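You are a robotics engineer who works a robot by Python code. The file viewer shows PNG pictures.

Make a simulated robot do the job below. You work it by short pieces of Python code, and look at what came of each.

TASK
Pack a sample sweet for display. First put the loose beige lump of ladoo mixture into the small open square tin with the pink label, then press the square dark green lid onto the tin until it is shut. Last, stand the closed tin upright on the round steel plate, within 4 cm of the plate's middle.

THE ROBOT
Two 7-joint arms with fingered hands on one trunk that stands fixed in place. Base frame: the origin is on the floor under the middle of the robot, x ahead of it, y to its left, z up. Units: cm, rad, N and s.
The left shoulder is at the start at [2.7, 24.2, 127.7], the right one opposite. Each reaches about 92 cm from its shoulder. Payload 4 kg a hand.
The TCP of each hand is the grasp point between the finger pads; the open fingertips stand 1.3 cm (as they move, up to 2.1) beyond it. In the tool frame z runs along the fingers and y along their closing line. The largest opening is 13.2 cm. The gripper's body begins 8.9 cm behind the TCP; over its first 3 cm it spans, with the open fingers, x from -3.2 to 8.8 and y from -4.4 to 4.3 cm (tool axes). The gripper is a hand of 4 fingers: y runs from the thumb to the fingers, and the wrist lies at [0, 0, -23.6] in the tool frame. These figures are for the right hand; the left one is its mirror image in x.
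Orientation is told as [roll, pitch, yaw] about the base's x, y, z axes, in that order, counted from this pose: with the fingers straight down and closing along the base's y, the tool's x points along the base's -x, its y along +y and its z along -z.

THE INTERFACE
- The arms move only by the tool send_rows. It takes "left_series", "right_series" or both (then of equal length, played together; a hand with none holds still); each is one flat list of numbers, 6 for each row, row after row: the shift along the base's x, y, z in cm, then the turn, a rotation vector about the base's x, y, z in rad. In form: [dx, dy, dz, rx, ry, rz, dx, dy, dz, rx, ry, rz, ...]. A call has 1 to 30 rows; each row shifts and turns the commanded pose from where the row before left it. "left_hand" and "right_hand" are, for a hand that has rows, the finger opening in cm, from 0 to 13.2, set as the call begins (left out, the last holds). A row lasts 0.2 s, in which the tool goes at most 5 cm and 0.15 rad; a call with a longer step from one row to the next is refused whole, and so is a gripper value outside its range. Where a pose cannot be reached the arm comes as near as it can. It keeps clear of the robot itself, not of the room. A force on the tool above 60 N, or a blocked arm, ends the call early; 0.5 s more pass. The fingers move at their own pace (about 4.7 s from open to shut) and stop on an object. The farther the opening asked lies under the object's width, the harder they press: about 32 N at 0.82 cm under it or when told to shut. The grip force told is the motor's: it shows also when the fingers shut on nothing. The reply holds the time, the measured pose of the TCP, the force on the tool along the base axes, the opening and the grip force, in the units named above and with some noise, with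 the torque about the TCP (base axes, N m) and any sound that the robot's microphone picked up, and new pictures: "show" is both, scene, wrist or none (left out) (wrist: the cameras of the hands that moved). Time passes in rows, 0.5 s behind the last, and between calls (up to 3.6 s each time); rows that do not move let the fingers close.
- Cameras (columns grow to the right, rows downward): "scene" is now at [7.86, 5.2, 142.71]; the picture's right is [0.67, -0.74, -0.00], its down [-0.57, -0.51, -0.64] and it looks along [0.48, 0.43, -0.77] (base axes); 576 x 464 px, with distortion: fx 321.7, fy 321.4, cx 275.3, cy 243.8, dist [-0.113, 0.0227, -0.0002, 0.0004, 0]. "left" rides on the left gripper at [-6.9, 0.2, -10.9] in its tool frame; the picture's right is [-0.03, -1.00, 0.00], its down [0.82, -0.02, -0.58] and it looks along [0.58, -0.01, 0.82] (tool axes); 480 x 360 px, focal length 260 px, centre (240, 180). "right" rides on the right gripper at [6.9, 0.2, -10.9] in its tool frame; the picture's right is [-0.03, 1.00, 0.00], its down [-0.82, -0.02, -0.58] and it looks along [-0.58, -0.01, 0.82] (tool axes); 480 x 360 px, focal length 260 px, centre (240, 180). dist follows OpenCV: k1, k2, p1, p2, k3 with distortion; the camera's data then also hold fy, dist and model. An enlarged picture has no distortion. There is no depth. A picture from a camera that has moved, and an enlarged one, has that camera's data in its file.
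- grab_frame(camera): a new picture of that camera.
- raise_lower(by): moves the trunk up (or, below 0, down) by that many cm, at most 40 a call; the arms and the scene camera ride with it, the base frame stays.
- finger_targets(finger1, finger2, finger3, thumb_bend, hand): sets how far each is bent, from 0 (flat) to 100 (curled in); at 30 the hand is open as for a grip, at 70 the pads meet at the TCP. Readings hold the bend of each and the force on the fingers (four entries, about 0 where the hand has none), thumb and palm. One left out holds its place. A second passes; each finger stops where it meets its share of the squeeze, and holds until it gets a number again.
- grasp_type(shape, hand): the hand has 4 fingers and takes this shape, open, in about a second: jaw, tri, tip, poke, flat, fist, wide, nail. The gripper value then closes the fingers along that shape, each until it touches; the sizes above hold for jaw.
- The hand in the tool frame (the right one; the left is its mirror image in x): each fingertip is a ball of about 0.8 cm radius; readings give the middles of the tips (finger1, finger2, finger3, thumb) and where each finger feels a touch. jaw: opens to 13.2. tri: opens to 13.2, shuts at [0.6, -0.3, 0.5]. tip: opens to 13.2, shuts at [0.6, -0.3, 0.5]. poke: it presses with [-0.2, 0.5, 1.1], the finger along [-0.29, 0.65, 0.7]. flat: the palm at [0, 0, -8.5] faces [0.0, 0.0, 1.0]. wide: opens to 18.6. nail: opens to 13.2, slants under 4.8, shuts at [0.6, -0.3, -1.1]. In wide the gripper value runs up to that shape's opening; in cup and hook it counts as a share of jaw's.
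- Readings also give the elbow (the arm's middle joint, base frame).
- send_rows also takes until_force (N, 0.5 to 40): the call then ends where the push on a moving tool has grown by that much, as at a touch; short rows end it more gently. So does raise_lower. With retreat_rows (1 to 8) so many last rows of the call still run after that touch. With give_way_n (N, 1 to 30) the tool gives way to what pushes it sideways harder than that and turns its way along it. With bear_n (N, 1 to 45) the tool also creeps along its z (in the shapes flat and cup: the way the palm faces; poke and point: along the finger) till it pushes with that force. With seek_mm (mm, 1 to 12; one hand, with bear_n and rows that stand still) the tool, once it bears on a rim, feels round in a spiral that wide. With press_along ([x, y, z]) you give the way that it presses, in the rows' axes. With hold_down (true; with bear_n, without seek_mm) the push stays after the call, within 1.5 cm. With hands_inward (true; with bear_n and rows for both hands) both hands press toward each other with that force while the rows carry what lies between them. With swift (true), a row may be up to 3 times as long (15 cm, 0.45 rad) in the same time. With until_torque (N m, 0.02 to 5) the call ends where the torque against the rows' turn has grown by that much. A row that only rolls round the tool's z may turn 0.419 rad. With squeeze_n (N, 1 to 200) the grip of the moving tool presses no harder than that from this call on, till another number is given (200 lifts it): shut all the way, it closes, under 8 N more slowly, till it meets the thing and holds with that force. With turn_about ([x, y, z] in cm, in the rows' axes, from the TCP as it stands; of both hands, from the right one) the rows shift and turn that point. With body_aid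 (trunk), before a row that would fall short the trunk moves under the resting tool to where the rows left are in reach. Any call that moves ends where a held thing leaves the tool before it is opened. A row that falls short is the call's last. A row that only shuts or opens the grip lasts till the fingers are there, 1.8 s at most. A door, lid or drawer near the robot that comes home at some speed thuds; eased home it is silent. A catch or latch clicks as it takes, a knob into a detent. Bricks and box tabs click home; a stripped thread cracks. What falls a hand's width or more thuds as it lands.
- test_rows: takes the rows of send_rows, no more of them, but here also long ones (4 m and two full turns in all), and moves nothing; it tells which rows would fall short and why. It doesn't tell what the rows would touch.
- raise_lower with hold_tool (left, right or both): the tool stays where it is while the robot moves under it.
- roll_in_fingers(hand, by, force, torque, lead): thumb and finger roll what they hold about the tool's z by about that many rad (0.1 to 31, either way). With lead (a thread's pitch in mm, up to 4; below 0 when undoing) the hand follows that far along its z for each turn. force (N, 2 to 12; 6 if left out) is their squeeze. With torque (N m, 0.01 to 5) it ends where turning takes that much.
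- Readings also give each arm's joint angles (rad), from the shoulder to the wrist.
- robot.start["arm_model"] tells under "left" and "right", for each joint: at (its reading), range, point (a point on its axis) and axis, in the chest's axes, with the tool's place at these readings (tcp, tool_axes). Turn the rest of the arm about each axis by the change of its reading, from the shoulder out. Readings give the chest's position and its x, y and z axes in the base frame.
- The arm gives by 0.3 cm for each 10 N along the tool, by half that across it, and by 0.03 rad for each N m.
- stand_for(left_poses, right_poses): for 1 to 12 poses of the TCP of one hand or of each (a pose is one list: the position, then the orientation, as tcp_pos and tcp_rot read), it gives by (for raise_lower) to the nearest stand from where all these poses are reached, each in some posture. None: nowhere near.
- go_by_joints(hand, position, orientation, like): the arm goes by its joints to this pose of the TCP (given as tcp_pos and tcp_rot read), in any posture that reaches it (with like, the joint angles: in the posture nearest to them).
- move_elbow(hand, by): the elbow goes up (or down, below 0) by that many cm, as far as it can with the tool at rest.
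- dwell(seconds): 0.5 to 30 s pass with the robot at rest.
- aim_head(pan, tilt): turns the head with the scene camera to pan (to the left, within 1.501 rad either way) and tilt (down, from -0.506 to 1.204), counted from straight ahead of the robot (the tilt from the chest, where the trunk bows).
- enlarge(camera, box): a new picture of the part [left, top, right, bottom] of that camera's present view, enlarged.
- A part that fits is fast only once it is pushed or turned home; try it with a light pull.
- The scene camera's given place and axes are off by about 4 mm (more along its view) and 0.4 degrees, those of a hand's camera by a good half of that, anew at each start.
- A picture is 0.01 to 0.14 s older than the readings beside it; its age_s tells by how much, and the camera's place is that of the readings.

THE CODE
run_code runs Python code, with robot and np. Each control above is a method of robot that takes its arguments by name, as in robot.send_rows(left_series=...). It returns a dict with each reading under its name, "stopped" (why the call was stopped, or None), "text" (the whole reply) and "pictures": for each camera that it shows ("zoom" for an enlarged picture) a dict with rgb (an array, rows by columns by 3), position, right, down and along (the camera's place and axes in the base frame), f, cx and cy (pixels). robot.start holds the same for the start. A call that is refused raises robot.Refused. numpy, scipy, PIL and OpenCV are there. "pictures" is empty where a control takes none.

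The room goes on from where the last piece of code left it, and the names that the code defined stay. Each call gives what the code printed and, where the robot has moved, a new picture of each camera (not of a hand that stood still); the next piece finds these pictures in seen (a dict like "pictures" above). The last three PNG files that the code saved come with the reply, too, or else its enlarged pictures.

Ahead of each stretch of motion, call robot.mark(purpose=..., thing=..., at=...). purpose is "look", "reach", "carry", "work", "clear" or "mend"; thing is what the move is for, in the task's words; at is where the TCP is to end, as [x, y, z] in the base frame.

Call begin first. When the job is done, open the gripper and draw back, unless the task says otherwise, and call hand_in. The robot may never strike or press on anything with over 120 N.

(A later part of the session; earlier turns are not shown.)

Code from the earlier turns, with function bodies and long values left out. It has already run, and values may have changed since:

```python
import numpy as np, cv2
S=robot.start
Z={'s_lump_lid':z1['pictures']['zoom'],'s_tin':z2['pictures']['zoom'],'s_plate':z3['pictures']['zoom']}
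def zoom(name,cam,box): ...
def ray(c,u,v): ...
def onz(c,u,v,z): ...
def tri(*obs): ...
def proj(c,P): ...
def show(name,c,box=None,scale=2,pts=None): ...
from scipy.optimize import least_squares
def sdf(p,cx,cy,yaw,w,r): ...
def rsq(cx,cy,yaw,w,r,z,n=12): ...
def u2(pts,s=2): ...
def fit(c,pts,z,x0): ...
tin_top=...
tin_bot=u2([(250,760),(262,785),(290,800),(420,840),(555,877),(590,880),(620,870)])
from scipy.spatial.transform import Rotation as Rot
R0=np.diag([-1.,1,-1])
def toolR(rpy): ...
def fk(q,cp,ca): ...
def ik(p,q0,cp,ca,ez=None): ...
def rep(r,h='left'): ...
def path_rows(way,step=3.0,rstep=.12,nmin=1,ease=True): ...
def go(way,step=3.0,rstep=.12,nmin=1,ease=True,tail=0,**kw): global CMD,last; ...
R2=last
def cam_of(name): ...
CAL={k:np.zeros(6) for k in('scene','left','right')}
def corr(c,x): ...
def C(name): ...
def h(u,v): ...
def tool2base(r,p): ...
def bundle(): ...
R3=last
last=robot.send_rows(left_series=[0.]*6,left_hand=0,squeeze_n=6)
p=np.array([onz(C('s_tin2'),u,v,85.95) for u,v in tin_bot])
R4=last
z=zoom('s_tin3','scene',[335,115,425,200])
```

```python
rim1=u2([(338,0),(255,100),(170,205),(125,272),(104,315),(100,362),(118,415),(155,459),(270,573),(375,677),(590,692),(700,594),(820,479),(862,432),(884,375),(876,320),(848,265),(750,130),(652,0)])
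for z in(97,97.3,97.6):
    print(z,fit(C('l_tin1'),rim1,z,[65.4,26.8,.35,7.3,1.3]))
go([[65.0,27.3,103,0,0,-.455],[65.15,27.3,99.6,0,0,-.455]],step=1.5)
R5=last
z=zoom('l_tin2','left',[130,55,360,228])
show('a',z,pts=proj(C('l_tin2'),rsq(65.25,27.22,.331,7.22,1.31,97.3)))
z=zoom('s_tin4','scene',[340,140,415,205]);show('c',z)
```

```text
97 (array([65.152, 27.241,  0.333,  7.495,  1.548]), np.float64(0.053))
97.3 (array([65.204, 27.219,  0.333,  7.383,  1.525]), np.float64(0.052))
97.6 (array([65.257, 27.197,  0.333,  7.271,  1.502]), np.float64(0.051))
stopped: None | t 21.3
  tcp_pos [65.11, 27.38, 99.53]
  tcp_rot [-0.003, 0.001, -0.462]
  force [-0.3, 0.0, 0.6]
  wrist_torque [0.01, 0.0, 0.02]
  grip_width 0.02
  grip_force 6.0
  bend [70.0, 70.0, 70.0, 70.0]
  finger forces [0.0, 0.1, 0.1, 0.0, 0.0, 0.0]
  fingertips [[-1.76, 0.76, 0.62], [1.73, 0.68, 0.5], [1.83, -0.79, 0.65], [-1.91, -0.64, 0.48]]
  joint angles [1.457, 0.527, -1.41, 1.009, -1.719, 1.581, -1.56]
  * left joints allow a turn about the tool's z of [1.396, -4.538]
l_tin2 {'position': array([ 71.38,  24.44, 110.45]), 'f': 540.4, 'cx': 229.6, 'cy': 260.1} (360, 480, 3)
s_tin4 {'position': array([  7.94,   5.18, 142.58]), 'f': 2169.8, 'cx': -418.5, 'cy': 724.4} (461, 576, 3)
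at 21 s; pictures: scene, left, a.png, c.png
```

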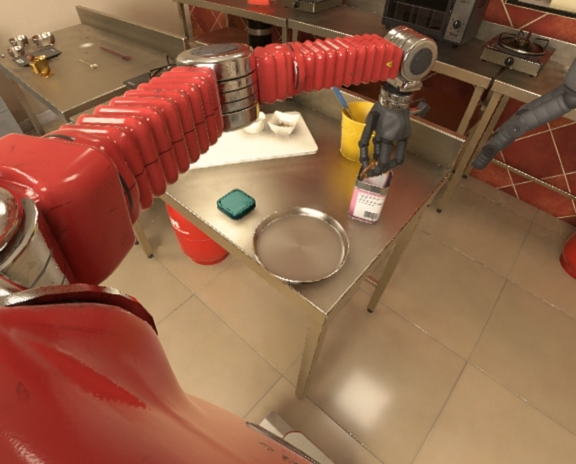

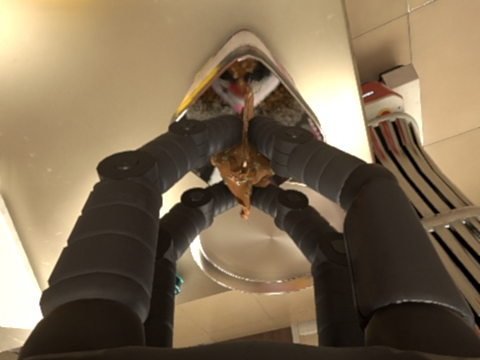

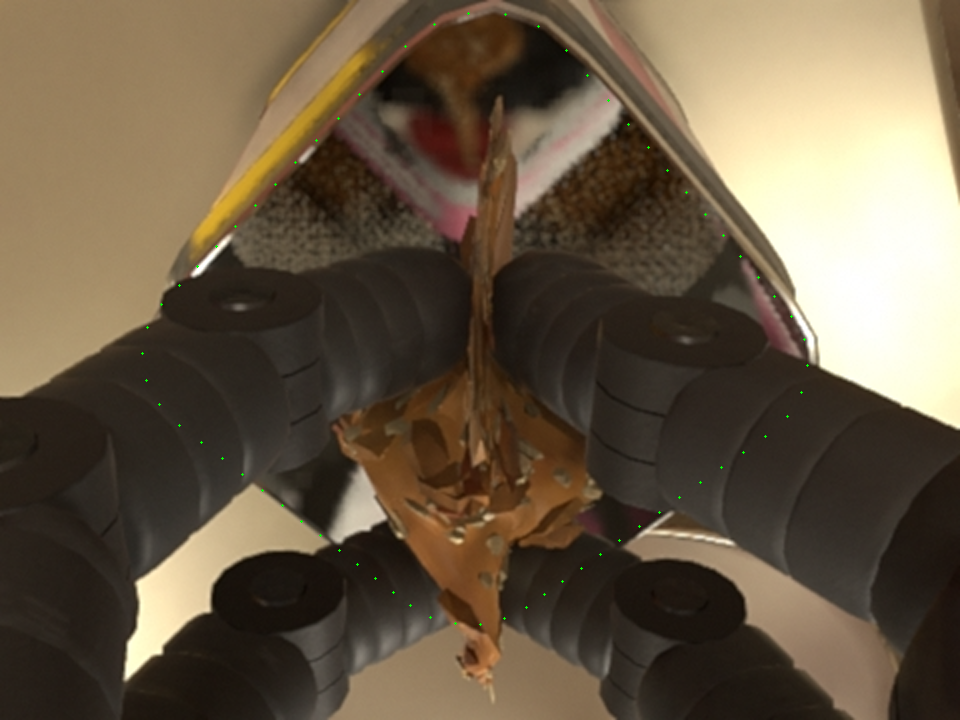

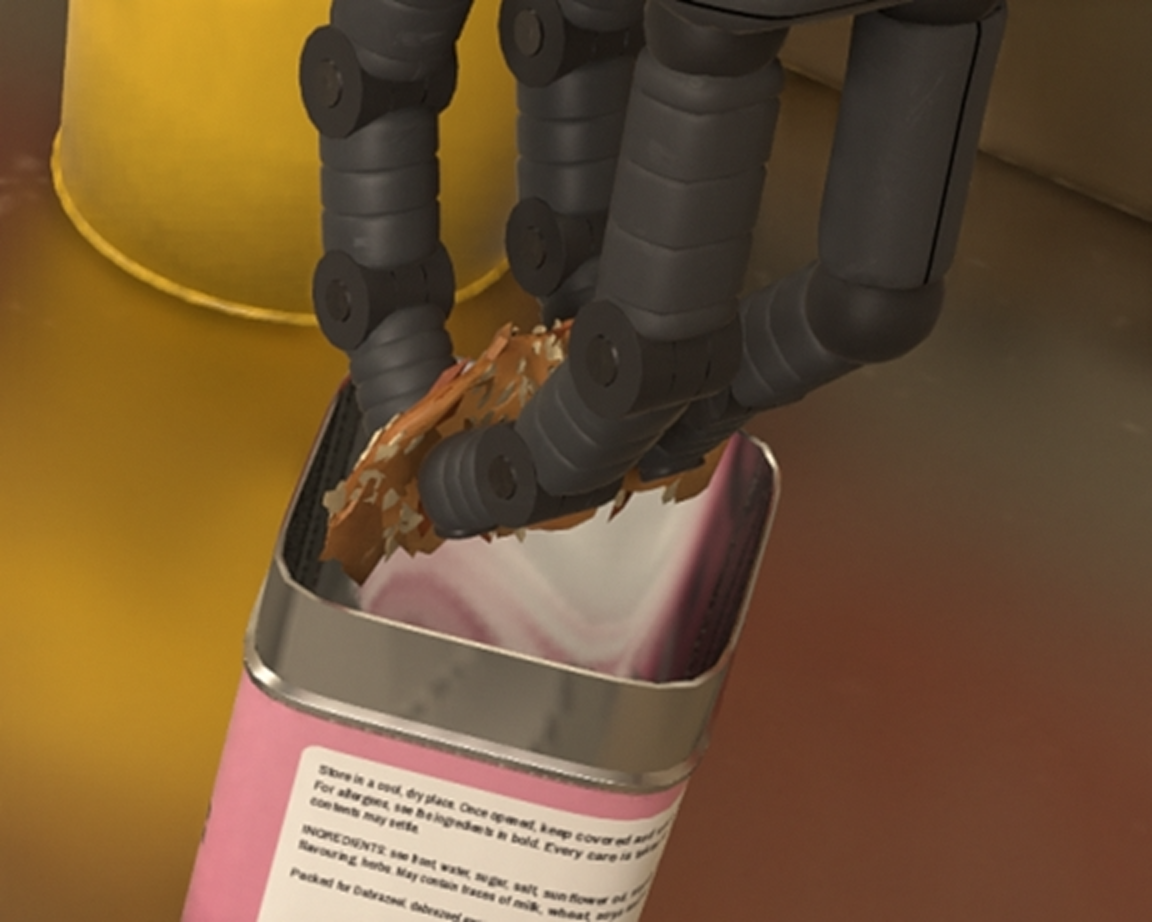

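```python
go([[65.2,27.2,98.7,0,0,-.455]],step=.5)
last=robot.send_rows(left_series=[0.]*18,left_hand=3.4);rep(last)
z=zoom('l_tin3','left',[130,55,360,228]);show('a',z)
z=zoom('s_tin5','scene',[340,150,415,230]);show('c',z)
```

```text
stopped: None | t 22.2
  tcp_pos [65.21, 27.13, 98.72]
  tcp_rot [-0.003, 0.001, -0.462]
  force [0.4, 0.2, 0.1]
  wrist_torque [-0.01, 0.03, 0.05]
  grip_width 0.02
  grip_force 6.2
  bend [70.0, 70.0, 70.0, 70.0]
  finger forces [0.1, 0.1, 0.0, 0.0, 0.0, 0.0]
  fingertips [[-1.76, 0.76, 0.62], [1.73, 0.68, 0.5], [1.83, -0.79, 0.65], [-1.91, -0.64, 0.48]]
  joint angles [1.445, 0.52, -1.414, 0.997, -1.724, 1.566, -1.564]
  * left joints allow a turn about the tool's z of [1.396, -4.538]
stopped: None | t 23.6
  tcp_pos [65.21, 27.13, 98.77]
  tcp_rot [-0.003, 0.001, -0.46]
  force [0.3, -1.0, -0.1]
  wrist_torque [-0.02, 0.0, 0.03]
  grip_width 3.43
  grip_force 0.0
  bend [60.0, 60.0, 60.0, 59.0]
  finger forces [0.0, 0.3, 0.0, 0.1, 0.0, 0.0]
  fingertips [[-1.79, 2.5, 0.46], [1.84, 2.51, 0.54], [1.76, -2.52, 0.53], [-1.83, -2.54, 0.5]]
  joint angles [1.445, 0.52, -1.414, 0.998, -1.724, 1.567, -1.562]
  * left_mean force [-0.17, -0.12, -0.17]
  * left_touch [None, [2.28, 2.47, 1.4], None, None]
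  * right_mean force [-0.36, 0.0, -0.18]
  * left joints allow a turn about the tool's z of [1.396, -4.538]
l_tin3 {'position': array([ 71.39,  24.2 , 109.54]), 'f': 540.4, 'cx': 229.6, 'cy': 260.1} (360, 480, 3)
s_tin5 {'position': array([  7.92,   5.19, 142.59]), 'f': 1788.6, 'cx': -293.3, 'cy': 537.9} (461, 576, 3)
at 24 s; pictures: scene, left, a.png, c.png
```

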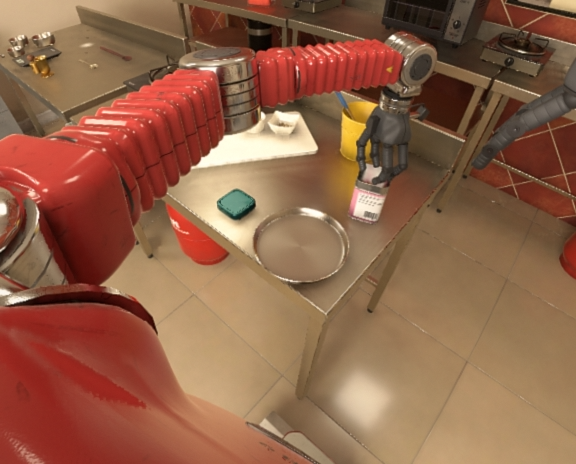

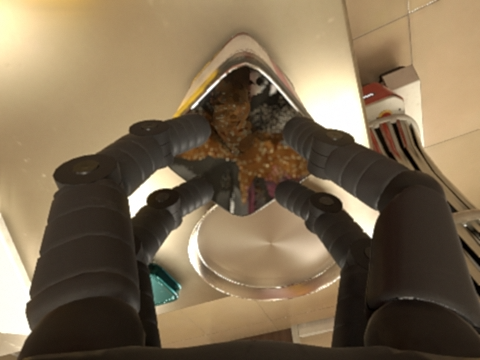

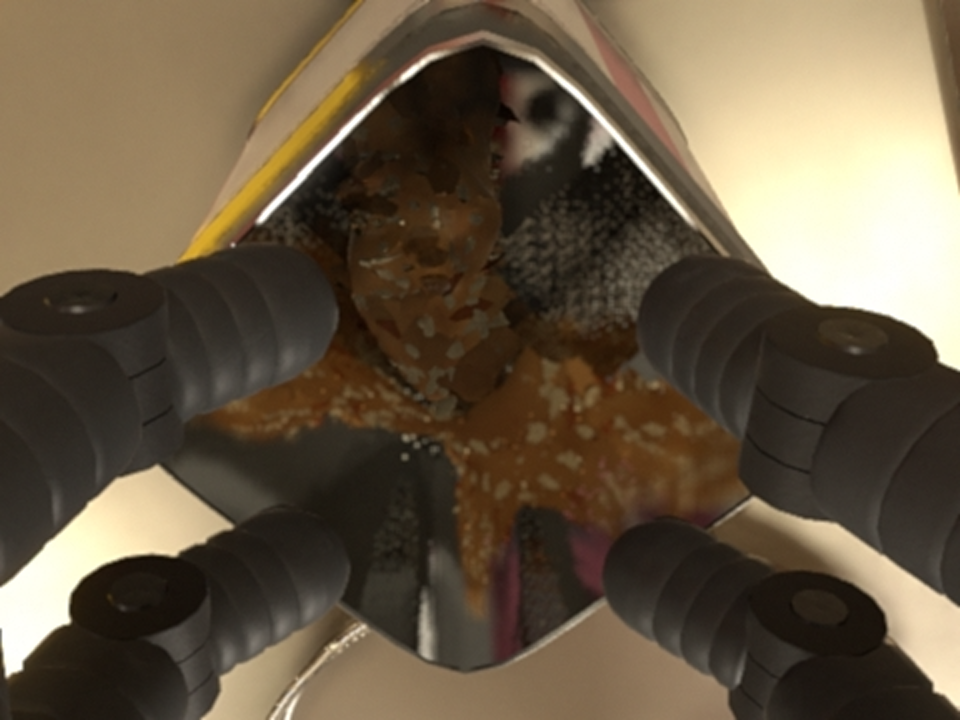

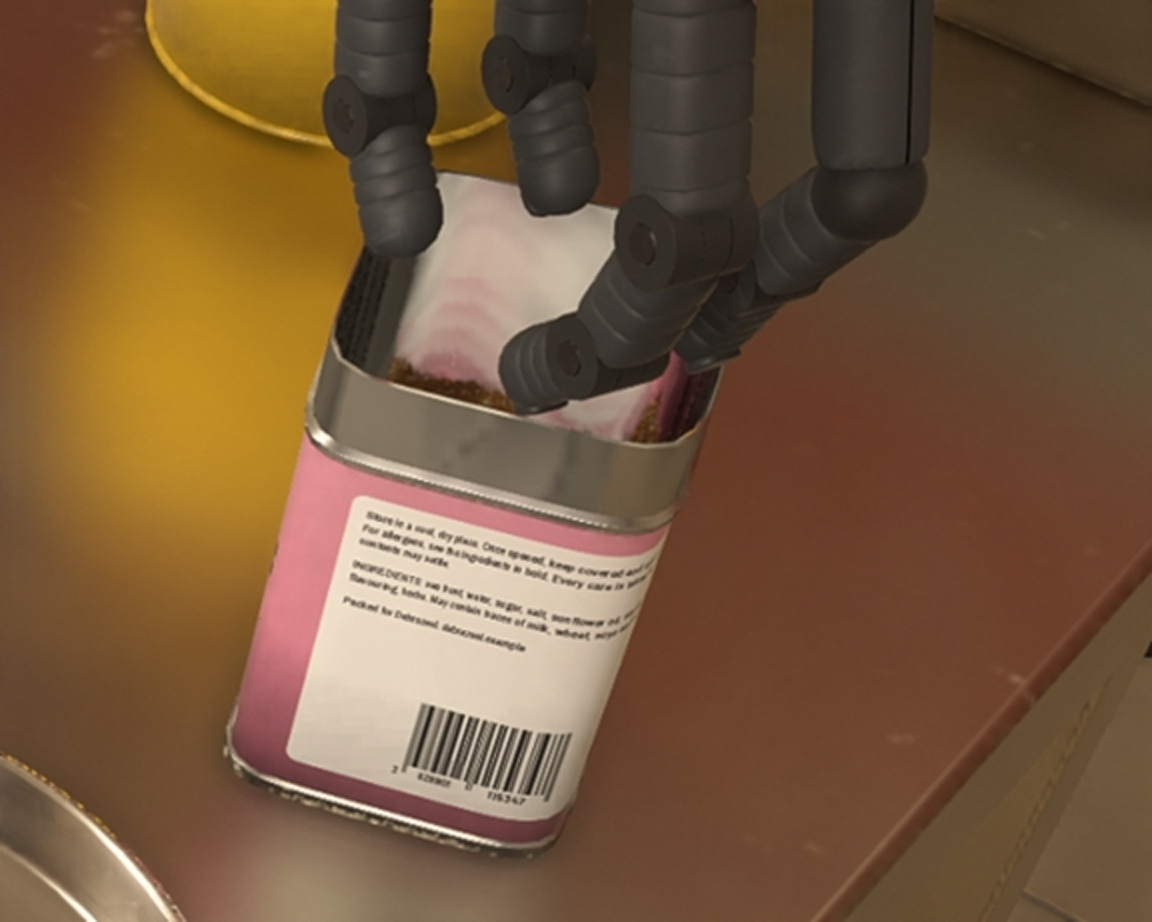

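```python
robot.mark(purpose='clear',thing='tin',at=[64.8,28,107])
go([[65.2,27.2,102,0,0,-.44],[64.8,28,107,0,0,-.35]],step=2.5)
R6=last
z=zoom('l_tin4','left',[150,10,370,175])
show('a',z,pts=proj(C('l_tin4'),rsq(65.22,27.2,.333,7.27,1.4,97.4)))
z=zoom('s_tin6','scene',[340,158,404,228]);show('c',z,pts=proj(C('s_tin6'),rsq(65.22,27.2,.333,7.27,1.4,97.4)))
```

```text
stopped: None | t 25.1
  tcp_pos [64.78, 28.07, 107.08]
  tcp_rot [-0.002, -0.001, -0.35]
  force [-0.4, -0.1, 0.3]
  wrist_torque [-0.01, -0.01, -0.03]
  grip_width 3.43
  grip_force 0.1
  bend [60.0, 60.0, 60.0, 59.0]
  finger forces [0.0, 0.1, 0.0, 0.1, 0.1, 0.1]
  fingertips [[-1.79, 2.5, 0.46], [1.84, 2.51, 0.54], [1.76, -2.52, 0.53], [-1.83, -2.54, 0.5]]
  joint angles [1.562, 0.552, -1.381, 1.037, -1.682, 1.702, -1.445]
  * left joints allow a turn about the tool's z of [1.571, -4.363]
l_tin4 {'position': array([ 71.3 ,  26.03, 118.01]), 'f': 566.6, 'cx': 196.4, 'cy': 370.9} (360, 480, 3)
s_tin6 {'position': array([  7.93,   5.19, 142.58]), 'f': 2052.3, 'cx': -340.7, 'cy': 562.3} (461, 576, 3)
at 25 s; pictures: scene, left, a.png, c.png
```

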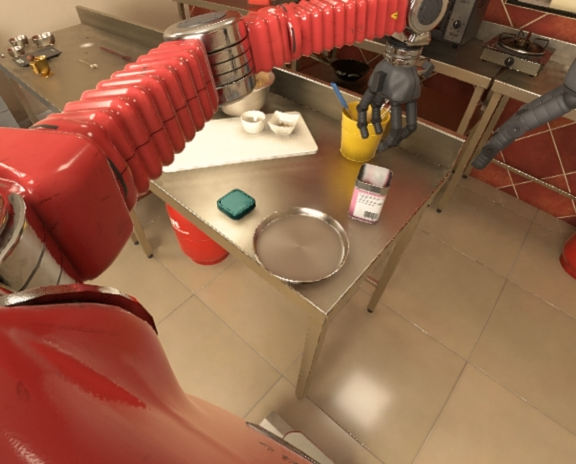

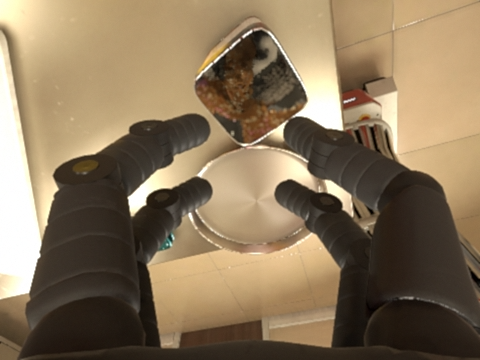

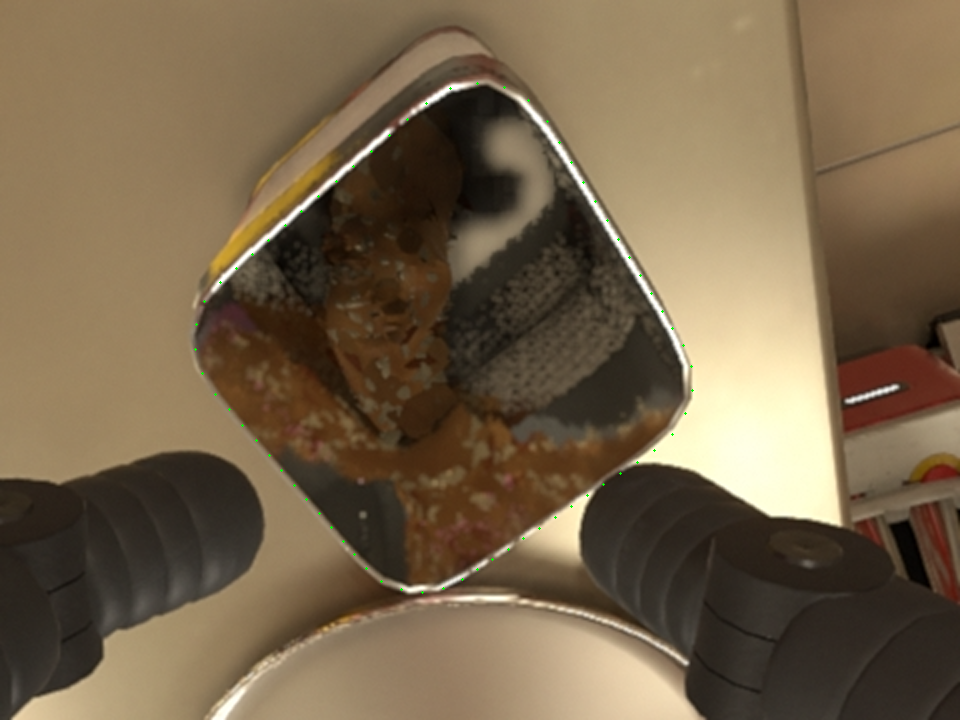

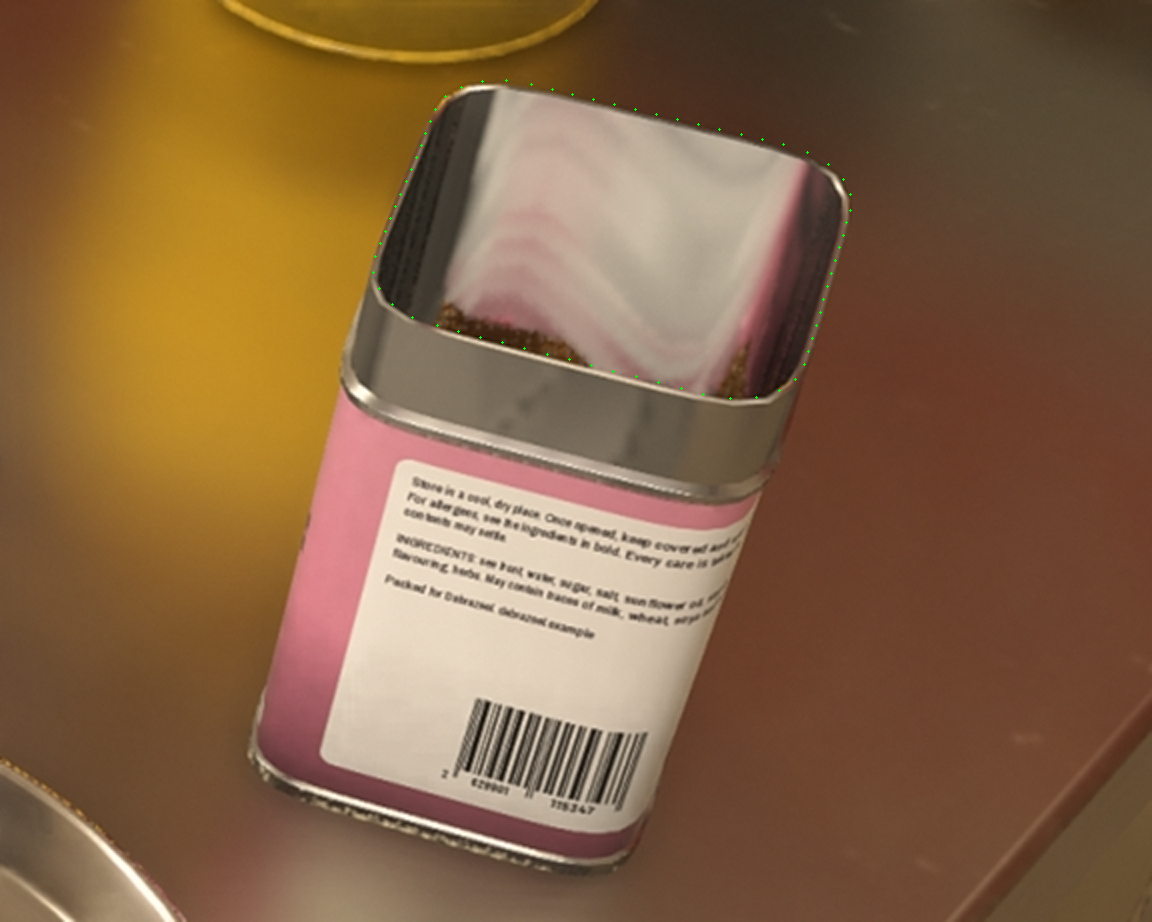

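```python
rim4=u2([(489,81),(452,86),(420,104),(320,189),(222,277),(199,305),(194,342),(206,382),(285,478),(355,559),(382,584),(416,593),(450,584),(550,522),(640,460),(673,430),(690,397),(687,358),(669,315),(610,218),(550,125),(524,94)])
for z in(97.2,97.4,97.6): print(z,fit(C('l_tin4'),rim4,z,[65.4,26.8,.35,7.3,1.3]))
robot.mark(purpose='reach',thing='dark green lid',at=[45.0,52.1,87.6])
go([[48,49,104,0,0,-.05],[45,52.1,94,0,0,0]],step=3.5,left_hand=10,squeeze_n=25)
R7=last
z=zoom('l_lid1','left',[130,40,350,205])
show('a',z,pts=proj(C('l_lid1'),np.r_[rsq(45,52.1,0,7.72,1.42,86),rsq(44.9,52,0,6.15,1.24,87.85)]))
```

```text
97.2 (array([65.178, 27.224,  0.33 ,  7.412,  1.521]), np.float64(0.039))
97.4 (array([65.239, 27.213,  0.33 ,  7.341,  1.507]), np.float64(0.039))
97.6 (array([65.299, 27.203,  0.33 ,  7.27 ,  1.492]), np.float64(0.038))
stopped: None | t 28.3
  tcp_pos [45.12, 51.98, 94.0]
  tcp_rot [-0.004, 0.001, -0.004]
  force [-0.4, -0.3, 0.7]
  wrist_torque [0.01, 0.04, 0.02]
  grip_width 9.76
  grip_force 0.0
  bend [40.0, 40.0, 40.0, 41.0]
  finger forces [0.0, 0.0, 0.1, 0.0, 0.0, 0.0]
  fingertips [[-1.8, 5.71, 0.6], [1.75, 5.72, 0.67], [1.75, -5.84, 0.62], [-1.92, -5.84, 0.49]]
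  joint angles [1.243, 1.335, -1.415, 1.611, -1.658, 1.382, -1.299]
  * left joints allow a turn about the tool's z of [1.571, -4.189]
l_lid1 {'position': array([ 51.98,  52.26, 104.88]), 'f': 566.6, 'cx': 240.0, 'cy': 305.5} (360, 480, 3)
at 28 s; pictures: scene, left, a.png
```

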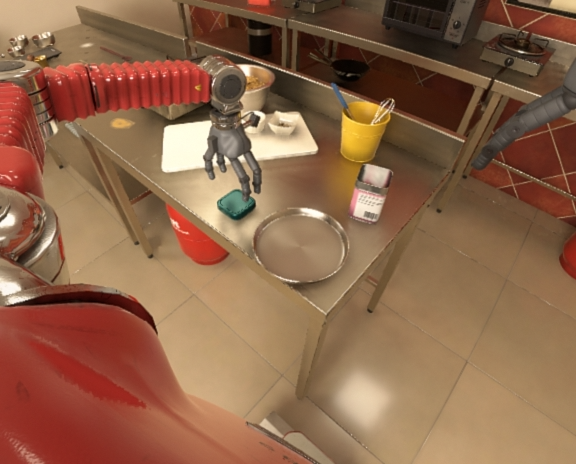

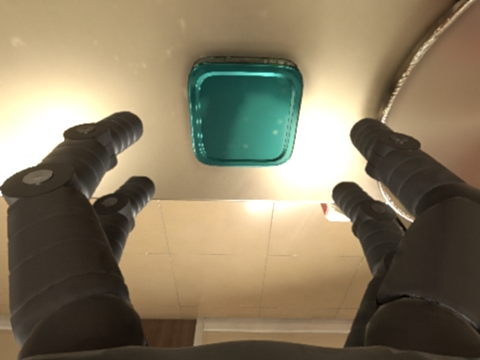

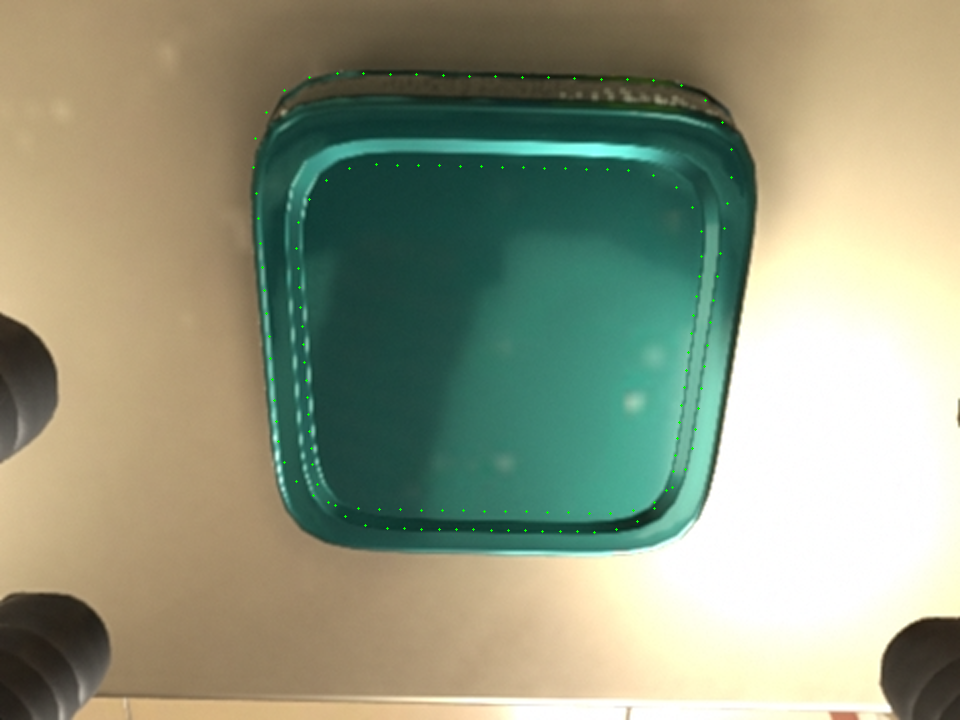

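```python
lin=u2([(306,215),(318,180),(345,160),(385,154),(500,156),(630,160),(670,168),(695,190),(704,228),(693,340),(674,470),(660,500),(636,516),(600,521),(490,520),(380,518),(345,510),(323,488),(315,455),(311,340)])
for z in(87.8,88,88.2): print(z,fit(C('l_lid1'),lin,z,[45,52,0,6.1,1.2]))
print(tri((C('l_lid1'),*h(634,402)),(C('s_lid2'),320,276.5)),tri((C('l_lid1'),*h(505,463)),(C('s_lid2'),228,261.5)))
go([[44.96,52.03,87.6,0,0,0]],step=1.2,left_hand=9.2)
last=robot.send_rows(left_series=[0.]*6,left_hand=6.6,squeeze_n=22);rep(last)
R8=last
z=zoom('l_lid2','left',[125,70,365,250])
show('a',z)
z=zoom('s_lid3','scene',[200,165,276,226]);show('c',z)
```

```text
87.8 (array([ 4.5038e+01,  5.1938e+01, -3.0000e-03,  6.0920e+00,  1.0600e+00]), np.float64(0.059))
88 (array([ 4.5121e+01,  5.1943e+01, -3.0000e-03,  6.0220e+00,  1.0480e+00]), np.float64(0.058))
88.2 (array([ 4.5204e+01,  5.1948e+01, -3.0000e-03,  5.9510e+00,  1.0350e+00]), np.float64(0.058))
(array([44.22, 49.75, 87.76]), [0.08, 0.08]) (array([43.05, 51.84, 87.75]), [0.07, 0.07])
stopped: None | t 30.2
  tcp_pos [44.71, 51.96, 87.65]
  tcp_rot [-0.004, 0.001, -0.004]
  force [0.3, 0.1, 0.3]
  wrist_torque [0.03, 0.0, 0.02]
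  grip_width 8.95
  grip_force 0.1
  bend [42.0, 42.0, 42.0, 44.0]
  finger forces [0.1, 0.0, 0.0, 0.0, 0.0, 0.0]
  fingertips [[-1.85, 5.41, 0.5], [1.82, 5.46, 0.66], [1.78, -5.38, 0.51], [-1.86, -5.37, 0.59]]
  joint angles [1.136, 1.29, -1.454, 1.55, -1.691, 1.241, -1.304]
  * left joints allow a turn about the tool's z of [1.571, -4.189]
stopped: None | t 31.3
  tcp_pos [44.7, 51.96, 87.66]
  tcp_rot [-0.004, 0.001, -0.004]
  force [0.2, -0.3, -0.2]
  wrist_torque [0.04, -0.04, -0.01]
  grip_width 7.45
  grip_force 22.3
  bend [47.0, 48.0, 48.0, 48.0]
  finger forces [18.5, 16.7, 17.5, 0.0, 17.7, 0.1]
  fingertips [[-1.8, 4.64, 0.6], [1.75, 4.54, 0.49], [1.8, -4.52, 0.55], [-1.86, -4.64, 0.48]]
  joint angles [1.136, 1.292, -1.454, 1.552, -1.691, 1.241, -1.302]
  * left_mean force [-0.01, 0.0, -0.02]
  * left_touch [[-1.83, 4.1, 0.52], [1.77, 3.97, 0.49], [1.76, -3.95, 0.49], [-1.91, -4.09, 0.51]]
  * right_mean force [-0.05, -0.24, 0.03]
  * left joints allow a turn about the tool's z of [1.571, -4.189]
l_lid2 {'position': array([51.76, 52.12, 98.42]), 'f': 519.4, 'cx': 230.0, 'cy': 220.0} (360, 480, 3)
s_lid3 {'position': array([  7.88,   5.2 , 142.67]), 'f': 2384.7, 'cx': 568.3, 'cy': 592.5} (461, 576, 3)
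at 31 s; pictures: scene, left, a.png, c.png
```

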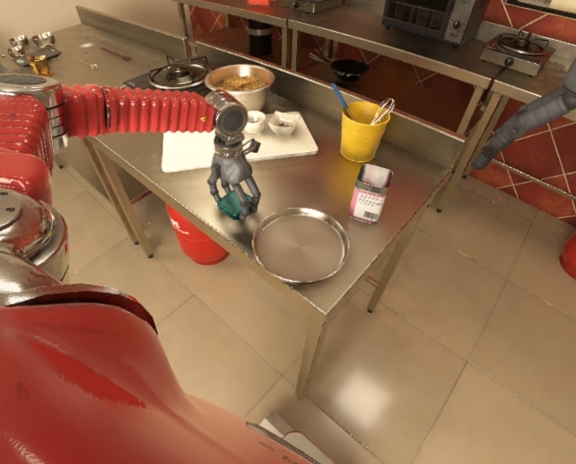

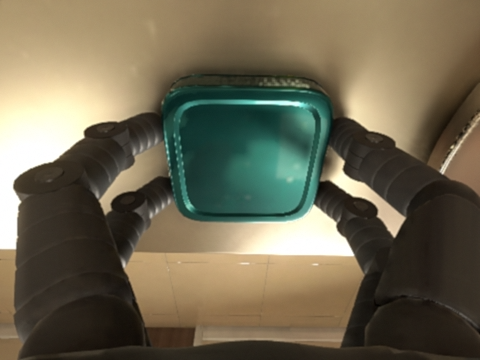

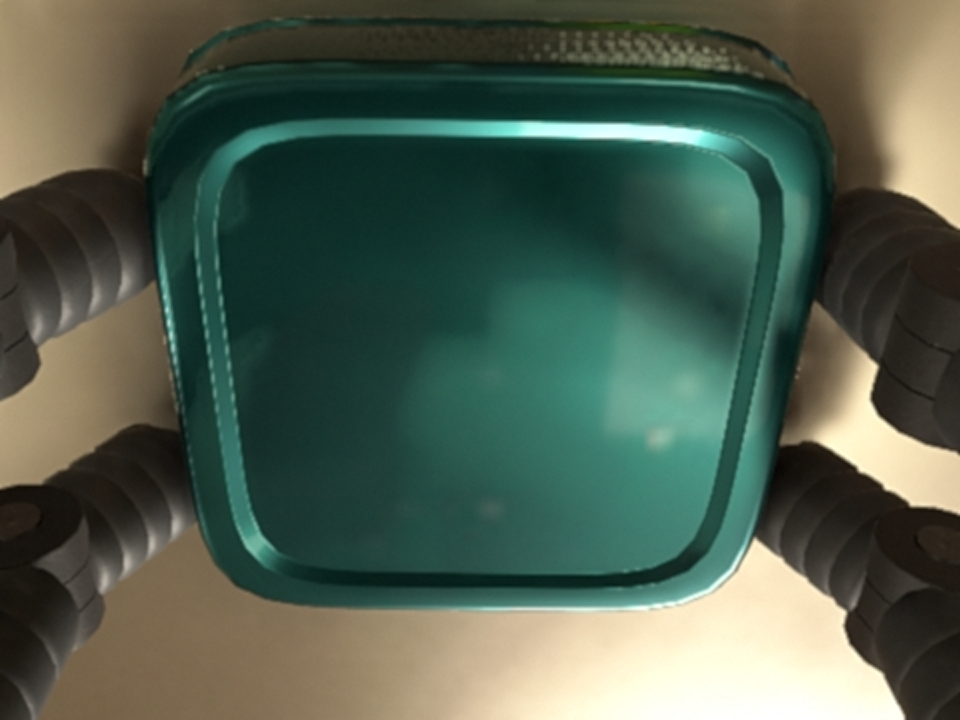

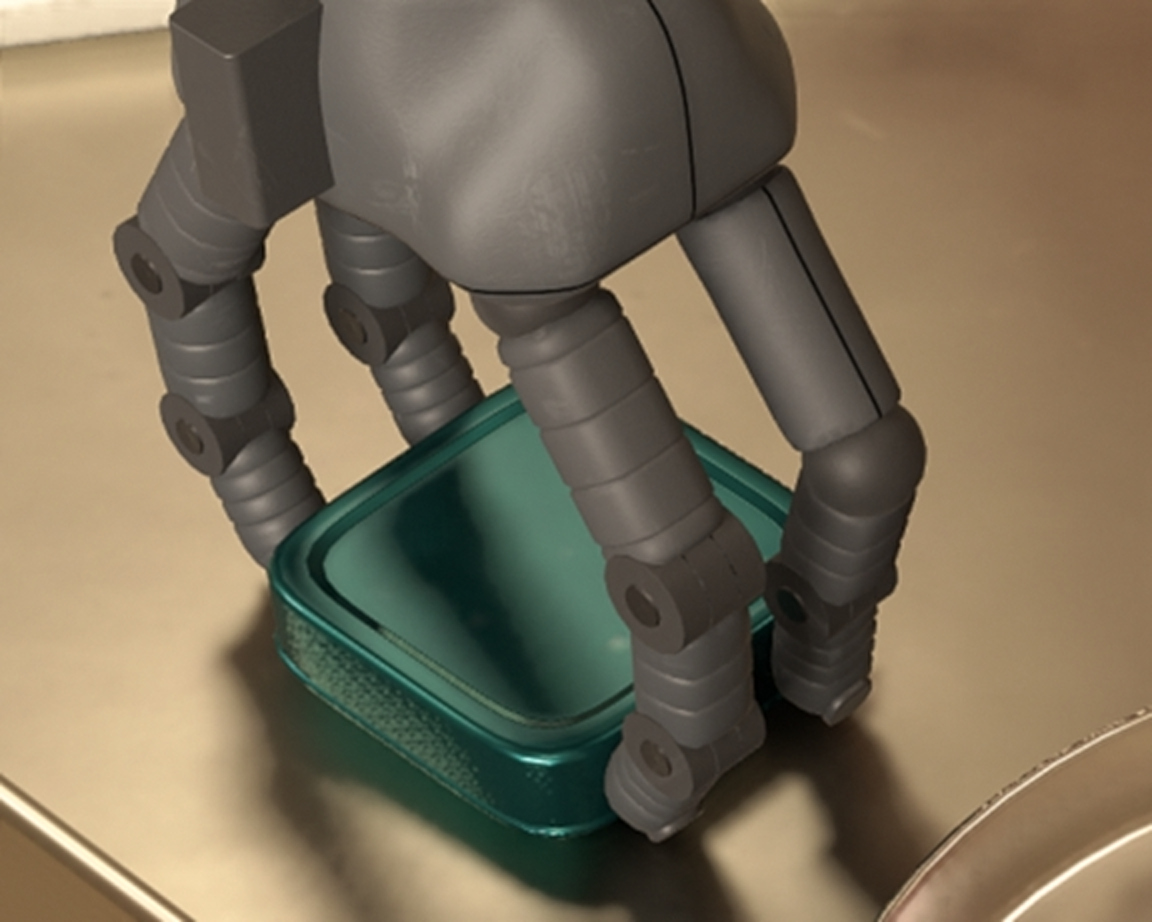

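```python
def camtool(name,r):
    c=Z[name];Rt=toolR(r['left_tcp_rot'])
    return Rt.T@(c['position']-np.array(r['left_tcp_pos'])), Rt.T@np.stack([c['right'],c['down'],c['along']],1)
L=[camtool(n,r_) for n,r_ in[('l_lump',S),('l_lump3',R2),('l_lump4',R3),('l_tin1',R4),('l_tin2',R5),('l_tin4',R6),('l_lid1',R7),('l_lid2',R8)]]
for p,Rm in L:print(p.round(2),Rot.from_matrix(Rm).as_rotvec().round(4))
pc=np.mean([p for p,_ in L],0);Rc=Rot.from_matrix([m for _,m in L]).mean().as_matrix()
def Ch(name):
    "camera in a frame at the TCP, axes as base at yaw 0"
    c=dict(Z[name]);c['position']=R0@pc;c['right'],c['down'],c['along']=(R0@Rc).T
    return corr(c,CAL['left'])
lin2=u2([(217,215),(223,182),(250,152),(300,138),(480,138),(670,143),(715,153),(748,178),(761,215),(758,260),(738,380),(716,510),(702,545),(673,567),(630,575),(480,574),(335,570),(293,561),(265,538),(251,500),(234,370)])
for z in(0,.1,.2,.3): print(z,fit(Ch('l_lid2'),lin2,z,[0,0,0,6.1,1.2]))
print('bead',[onz(Ch('l_lid2'),u,v,-1.6).round(2) for u,v in u2([(300,16),(480,18),(670,22)])])
print('sides',[onz(Ch('l_lid2'),u,v,.25).round(2) for u,v in u2([(148,200),(198,520),(833,220),(763,520),(480,611)])])
```

```text
[ -6.88   0.24 -10.81] [-0.479   0.4897 -1.5414]
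[ -6.88   0.22 -10.92] [-0.4784  0.4872 -1.5414]
[ -6.75   0.14 -10.85] [-0.4771  0.4911 -1.5429]
[ -6.9    0.38 -10.79] [-0.4791  0.4906 -1.5414]
[ -6.91   0.13 -10.93] [-0.48    0.4914 -1.5428]
[ -6.84   0.3  -10.92] [-0.4784  0.4924 -1.5424]
[ -6.85   0.26 -10.89] [-0.4784  0.4891 -1.5408]
[ -7.05   0.15 -10.77] [-0.4798  0.4888 -1.5401]
0 (array([ 0.128, -0.093,  0.018,  6.273,  1.083]), np.float64(0.059))
0.1 (array([ 0.191, -0.088,  0.018,  6.216,  1.073]), np.float64(0.058))
0.2 (array([ 0.254, -0.084,  0.018,  6.16 ,  1.063]), np.float64(0.058))
0.3 (array([ 0.317, -0.08 ,  0.018,  6.103,  1.053]), np.float64(0.057))
bead [array([ 4.13,  2.2 , -1.6 ]), array([ 4.16,  0.12, -1.6 ]), array([ 4.18, -2.08, -1.6 ])]
sides [array([2.6 , 3.71, 0.25]), array([-1.92,  3.7 ,  0.25]), array([ 2.58, -3.82,  0.25]), array([-1.7 , -3.87,  0.25]), array([-3.5 , -0.15,  0.25])]
at 31 s; pictures: none, as the robot has not moved
```

```python
robot.mark(purpose='carry',thing='dark green lid',at=[64.96,27.18,100])
go([[45.5,51.3,102,0,0,.05],[64.96,27.18,106.5,0,0,.313],[64.96,27.18,100.1,0,0,.313]],step=3.2)
R9=last
z=zoom('l_lid3','left',[125,30,365,240]);show('a',z)
z=zoom('s_lid4','scene',[342,150,408,205]);show('c',z)
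z=zoom('r_lid4','right',[330,110,470,270]);show('d',z)
```

```text
stopped: None | t 35.8
  tcp_pos [64.87, 27.29, 100.09]
  tcp_rot [0.001, 0.002, 0.309]
  force [0.8, 0.2, 0.6]
  wrist_torque [0.04, -0.03, -0.01]
  grip_width 7.45
  grip_force 21.9
  bend [47.0, 48.0, 48.0, 48.0]
  finger forces [18.6, 16.7, 17.6, 0.0, 17.9, 0.1]
  fingertips [[-1.8, 4.64, 0.6], [1.75, 4.54, 0.49], [1.8, -4.52, 0.55], [-1.92, -4.53, 0.51]]
  joint angles [1.463, 0.536, -1.41, 1.031, -1.716, 1.59, -0.777]
  * left_touch [[-1.8, 4.11, 0.51], [1.68, 4.03, 0.47], [1.68, -4.0, 0.49], [-1.94, -4.08, 0.54]]
  * left joints allow a turn about the tool's z of [2.094, -3.84]
l_lid3 {'position': array([ 71.4 ,  29.45, 110.97]), 'f': 445.2, 'cx': 231.4, 'cy': 257.1} (360, 480, 3)
s_lid4 {'position': array([  7.92,   5.2 , 142.61]), 'f': 2579.4, 'cx': -528.7, 'cy': 774.1} (461, 576, 3)
r_lid4 {'position': array([ 40.28,   0.77, 132.75]), 'f': 584.3, 'cx': -60.0, 'cy': 157.5} (360, 480, 3)
at 36 s; pictures: scene, left, a.png, c.png, d.png
```

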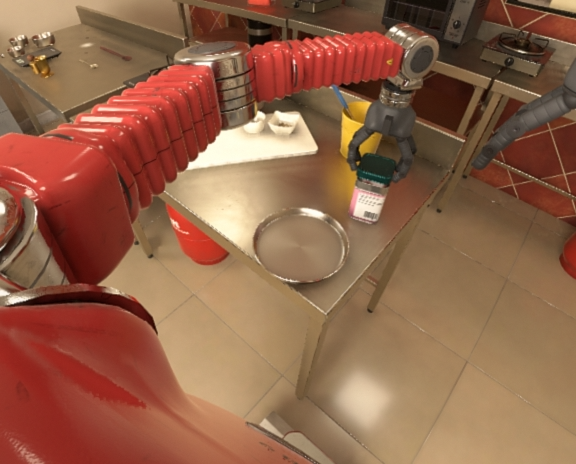

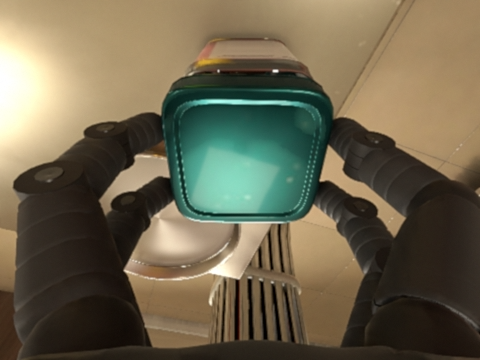

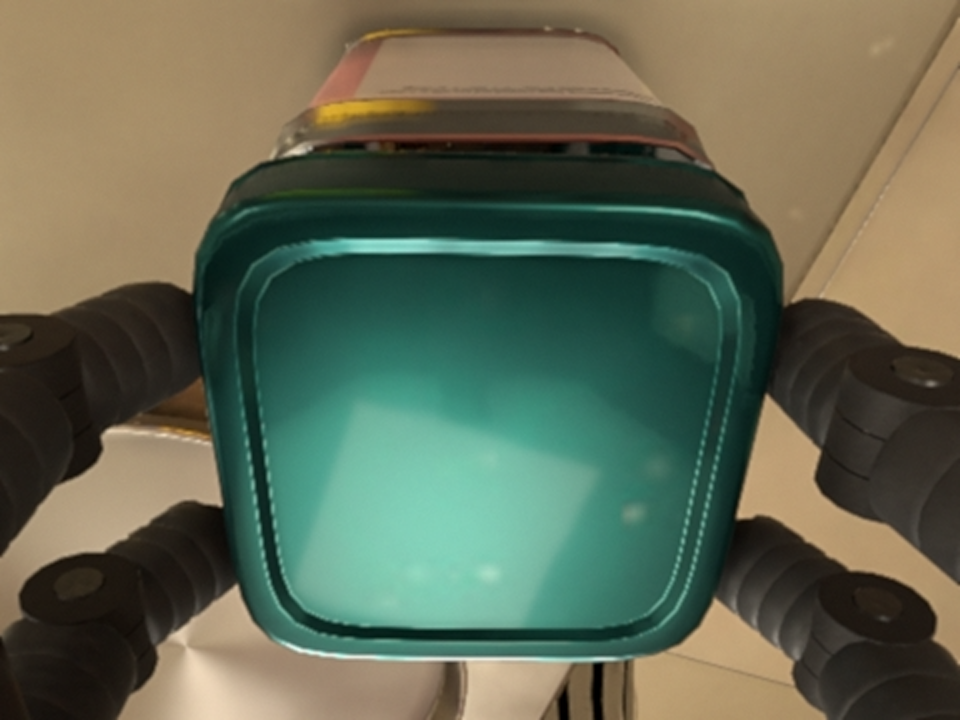

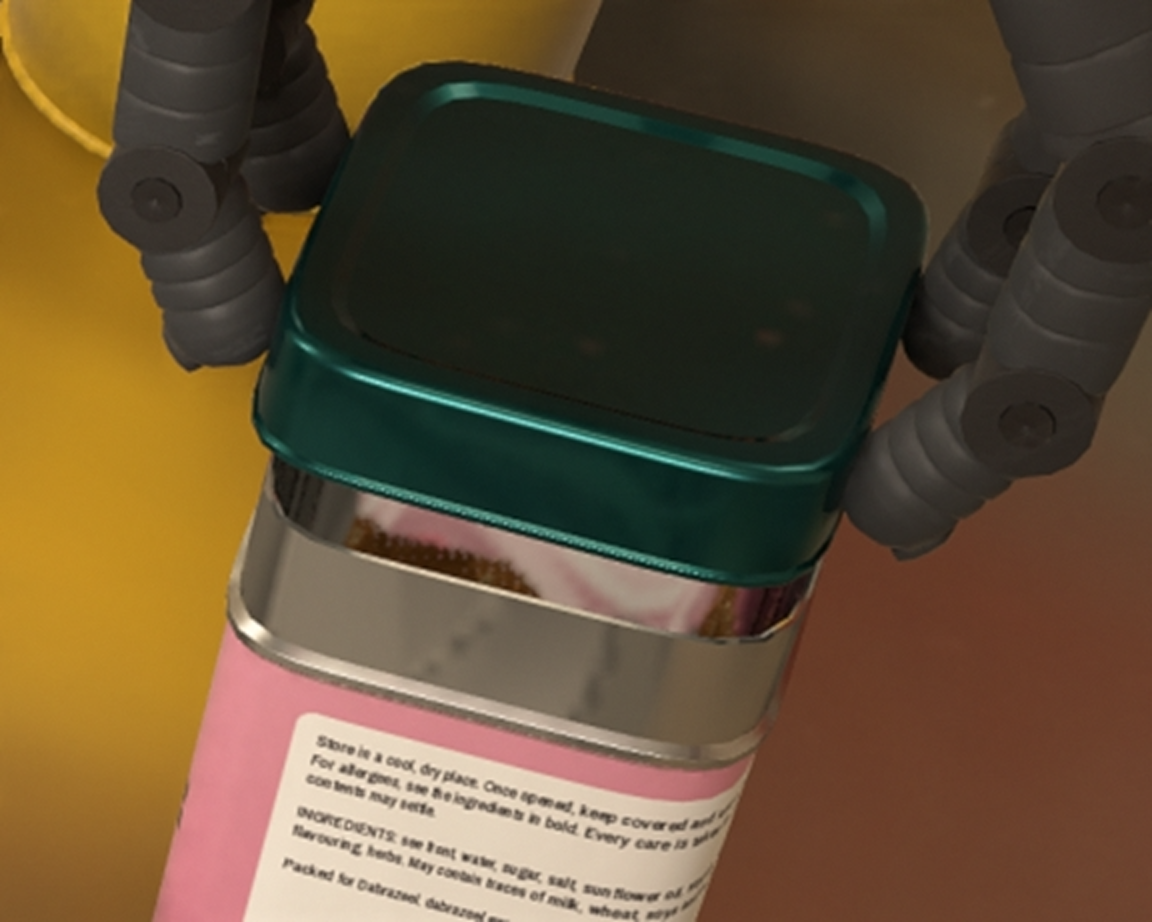

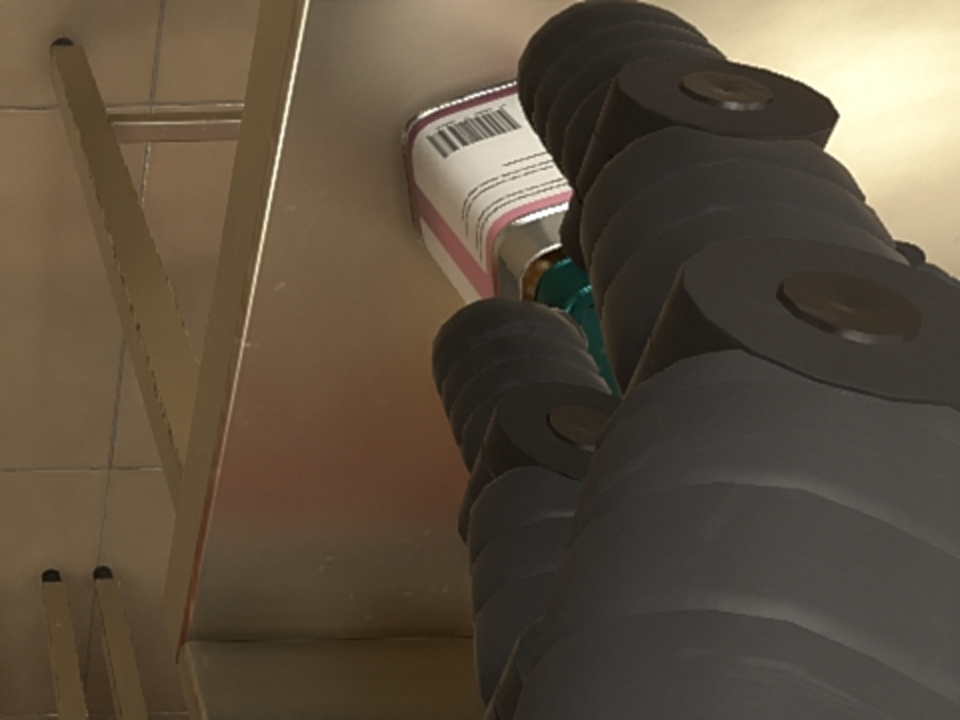

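```python
z=zoom('l_lid4','left',[165,30,330,120]);show('a',z)
sb=u2([(253,415),(262,440),(295,468),(400,503),(550,548),(690,581),(745,589),(790,581),(822,560)])
sr=u2([(268,485),(281,516),(322,543),(450,578),(600,618),(700,639),(740,642),(785,628),(804,604)])
hb=u2([(400,151),(620,155),(270,160),(240,178),(715,170),(740,192)])
hr=u2([(340,135),(480,135),(640,138),(305,141),(280,156),(680,147),(706,165)])
def fit3(c,pts,z,w,r):
    p=np.array([onz(c,u,v,z) for u,v in pts])
    q=least_squares(lambda x:sdf(p,*x,w,r),[65.2,27.2,.33]);return q.x,np.abs(q.fun).max()
Rz=np.array([[np.cos(.33),np.sin(.33),0],[-np.sin(.33),np.cos(.33),0],[0,0,1]])
for gap in(.8,1,1.2):
    a,e1=fit3(C('s_lid4'),sr,97.45,7.27,1.35);b,e2=fit3(C('s_lid4'),sb,97.45+gap,7.72,1.45)
    c_,e3=fit3(C('l_lid3'),hr,97.45,7.27,1.35);d,e4=fit3(C('l_lid3'),hb,97.45+gap+.03,7.72,1.45)
    print(gap,'scene',(Rz@(a-b)).round(3),'hand',(Rz@(c_-d)).round(3),np.round([e1,e2,e3,e4],2),c_.round(2))
```

```text
l_lid4 {'position': array([ 71.4 ,  29.45, 110.97]), 'f': 755.5, 'cx': 218.2, 'cy': 485.5} (360, 480, 3)
0.8 scene [-0.395 -0.118  0.03 ] hand [ 0.228 -0.059  0.006] [0.05 0.08 0.03 0.04] [65.43 27.16  0.32]
1 scene [-0.139 -0.108  0.031] hand [ 0.199 -0.07   0.004] [0.05 0.09 0.03 0.02] [65.43 27.16  0.32]
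1.2 scene [ 0.118 -0.098  0.033] hand [ 0.17  -0.084  0.001] [0.05 0.09 0.03 0.03] [65.43 27.16  0.32]
at 36 s; pictures: a.png
```

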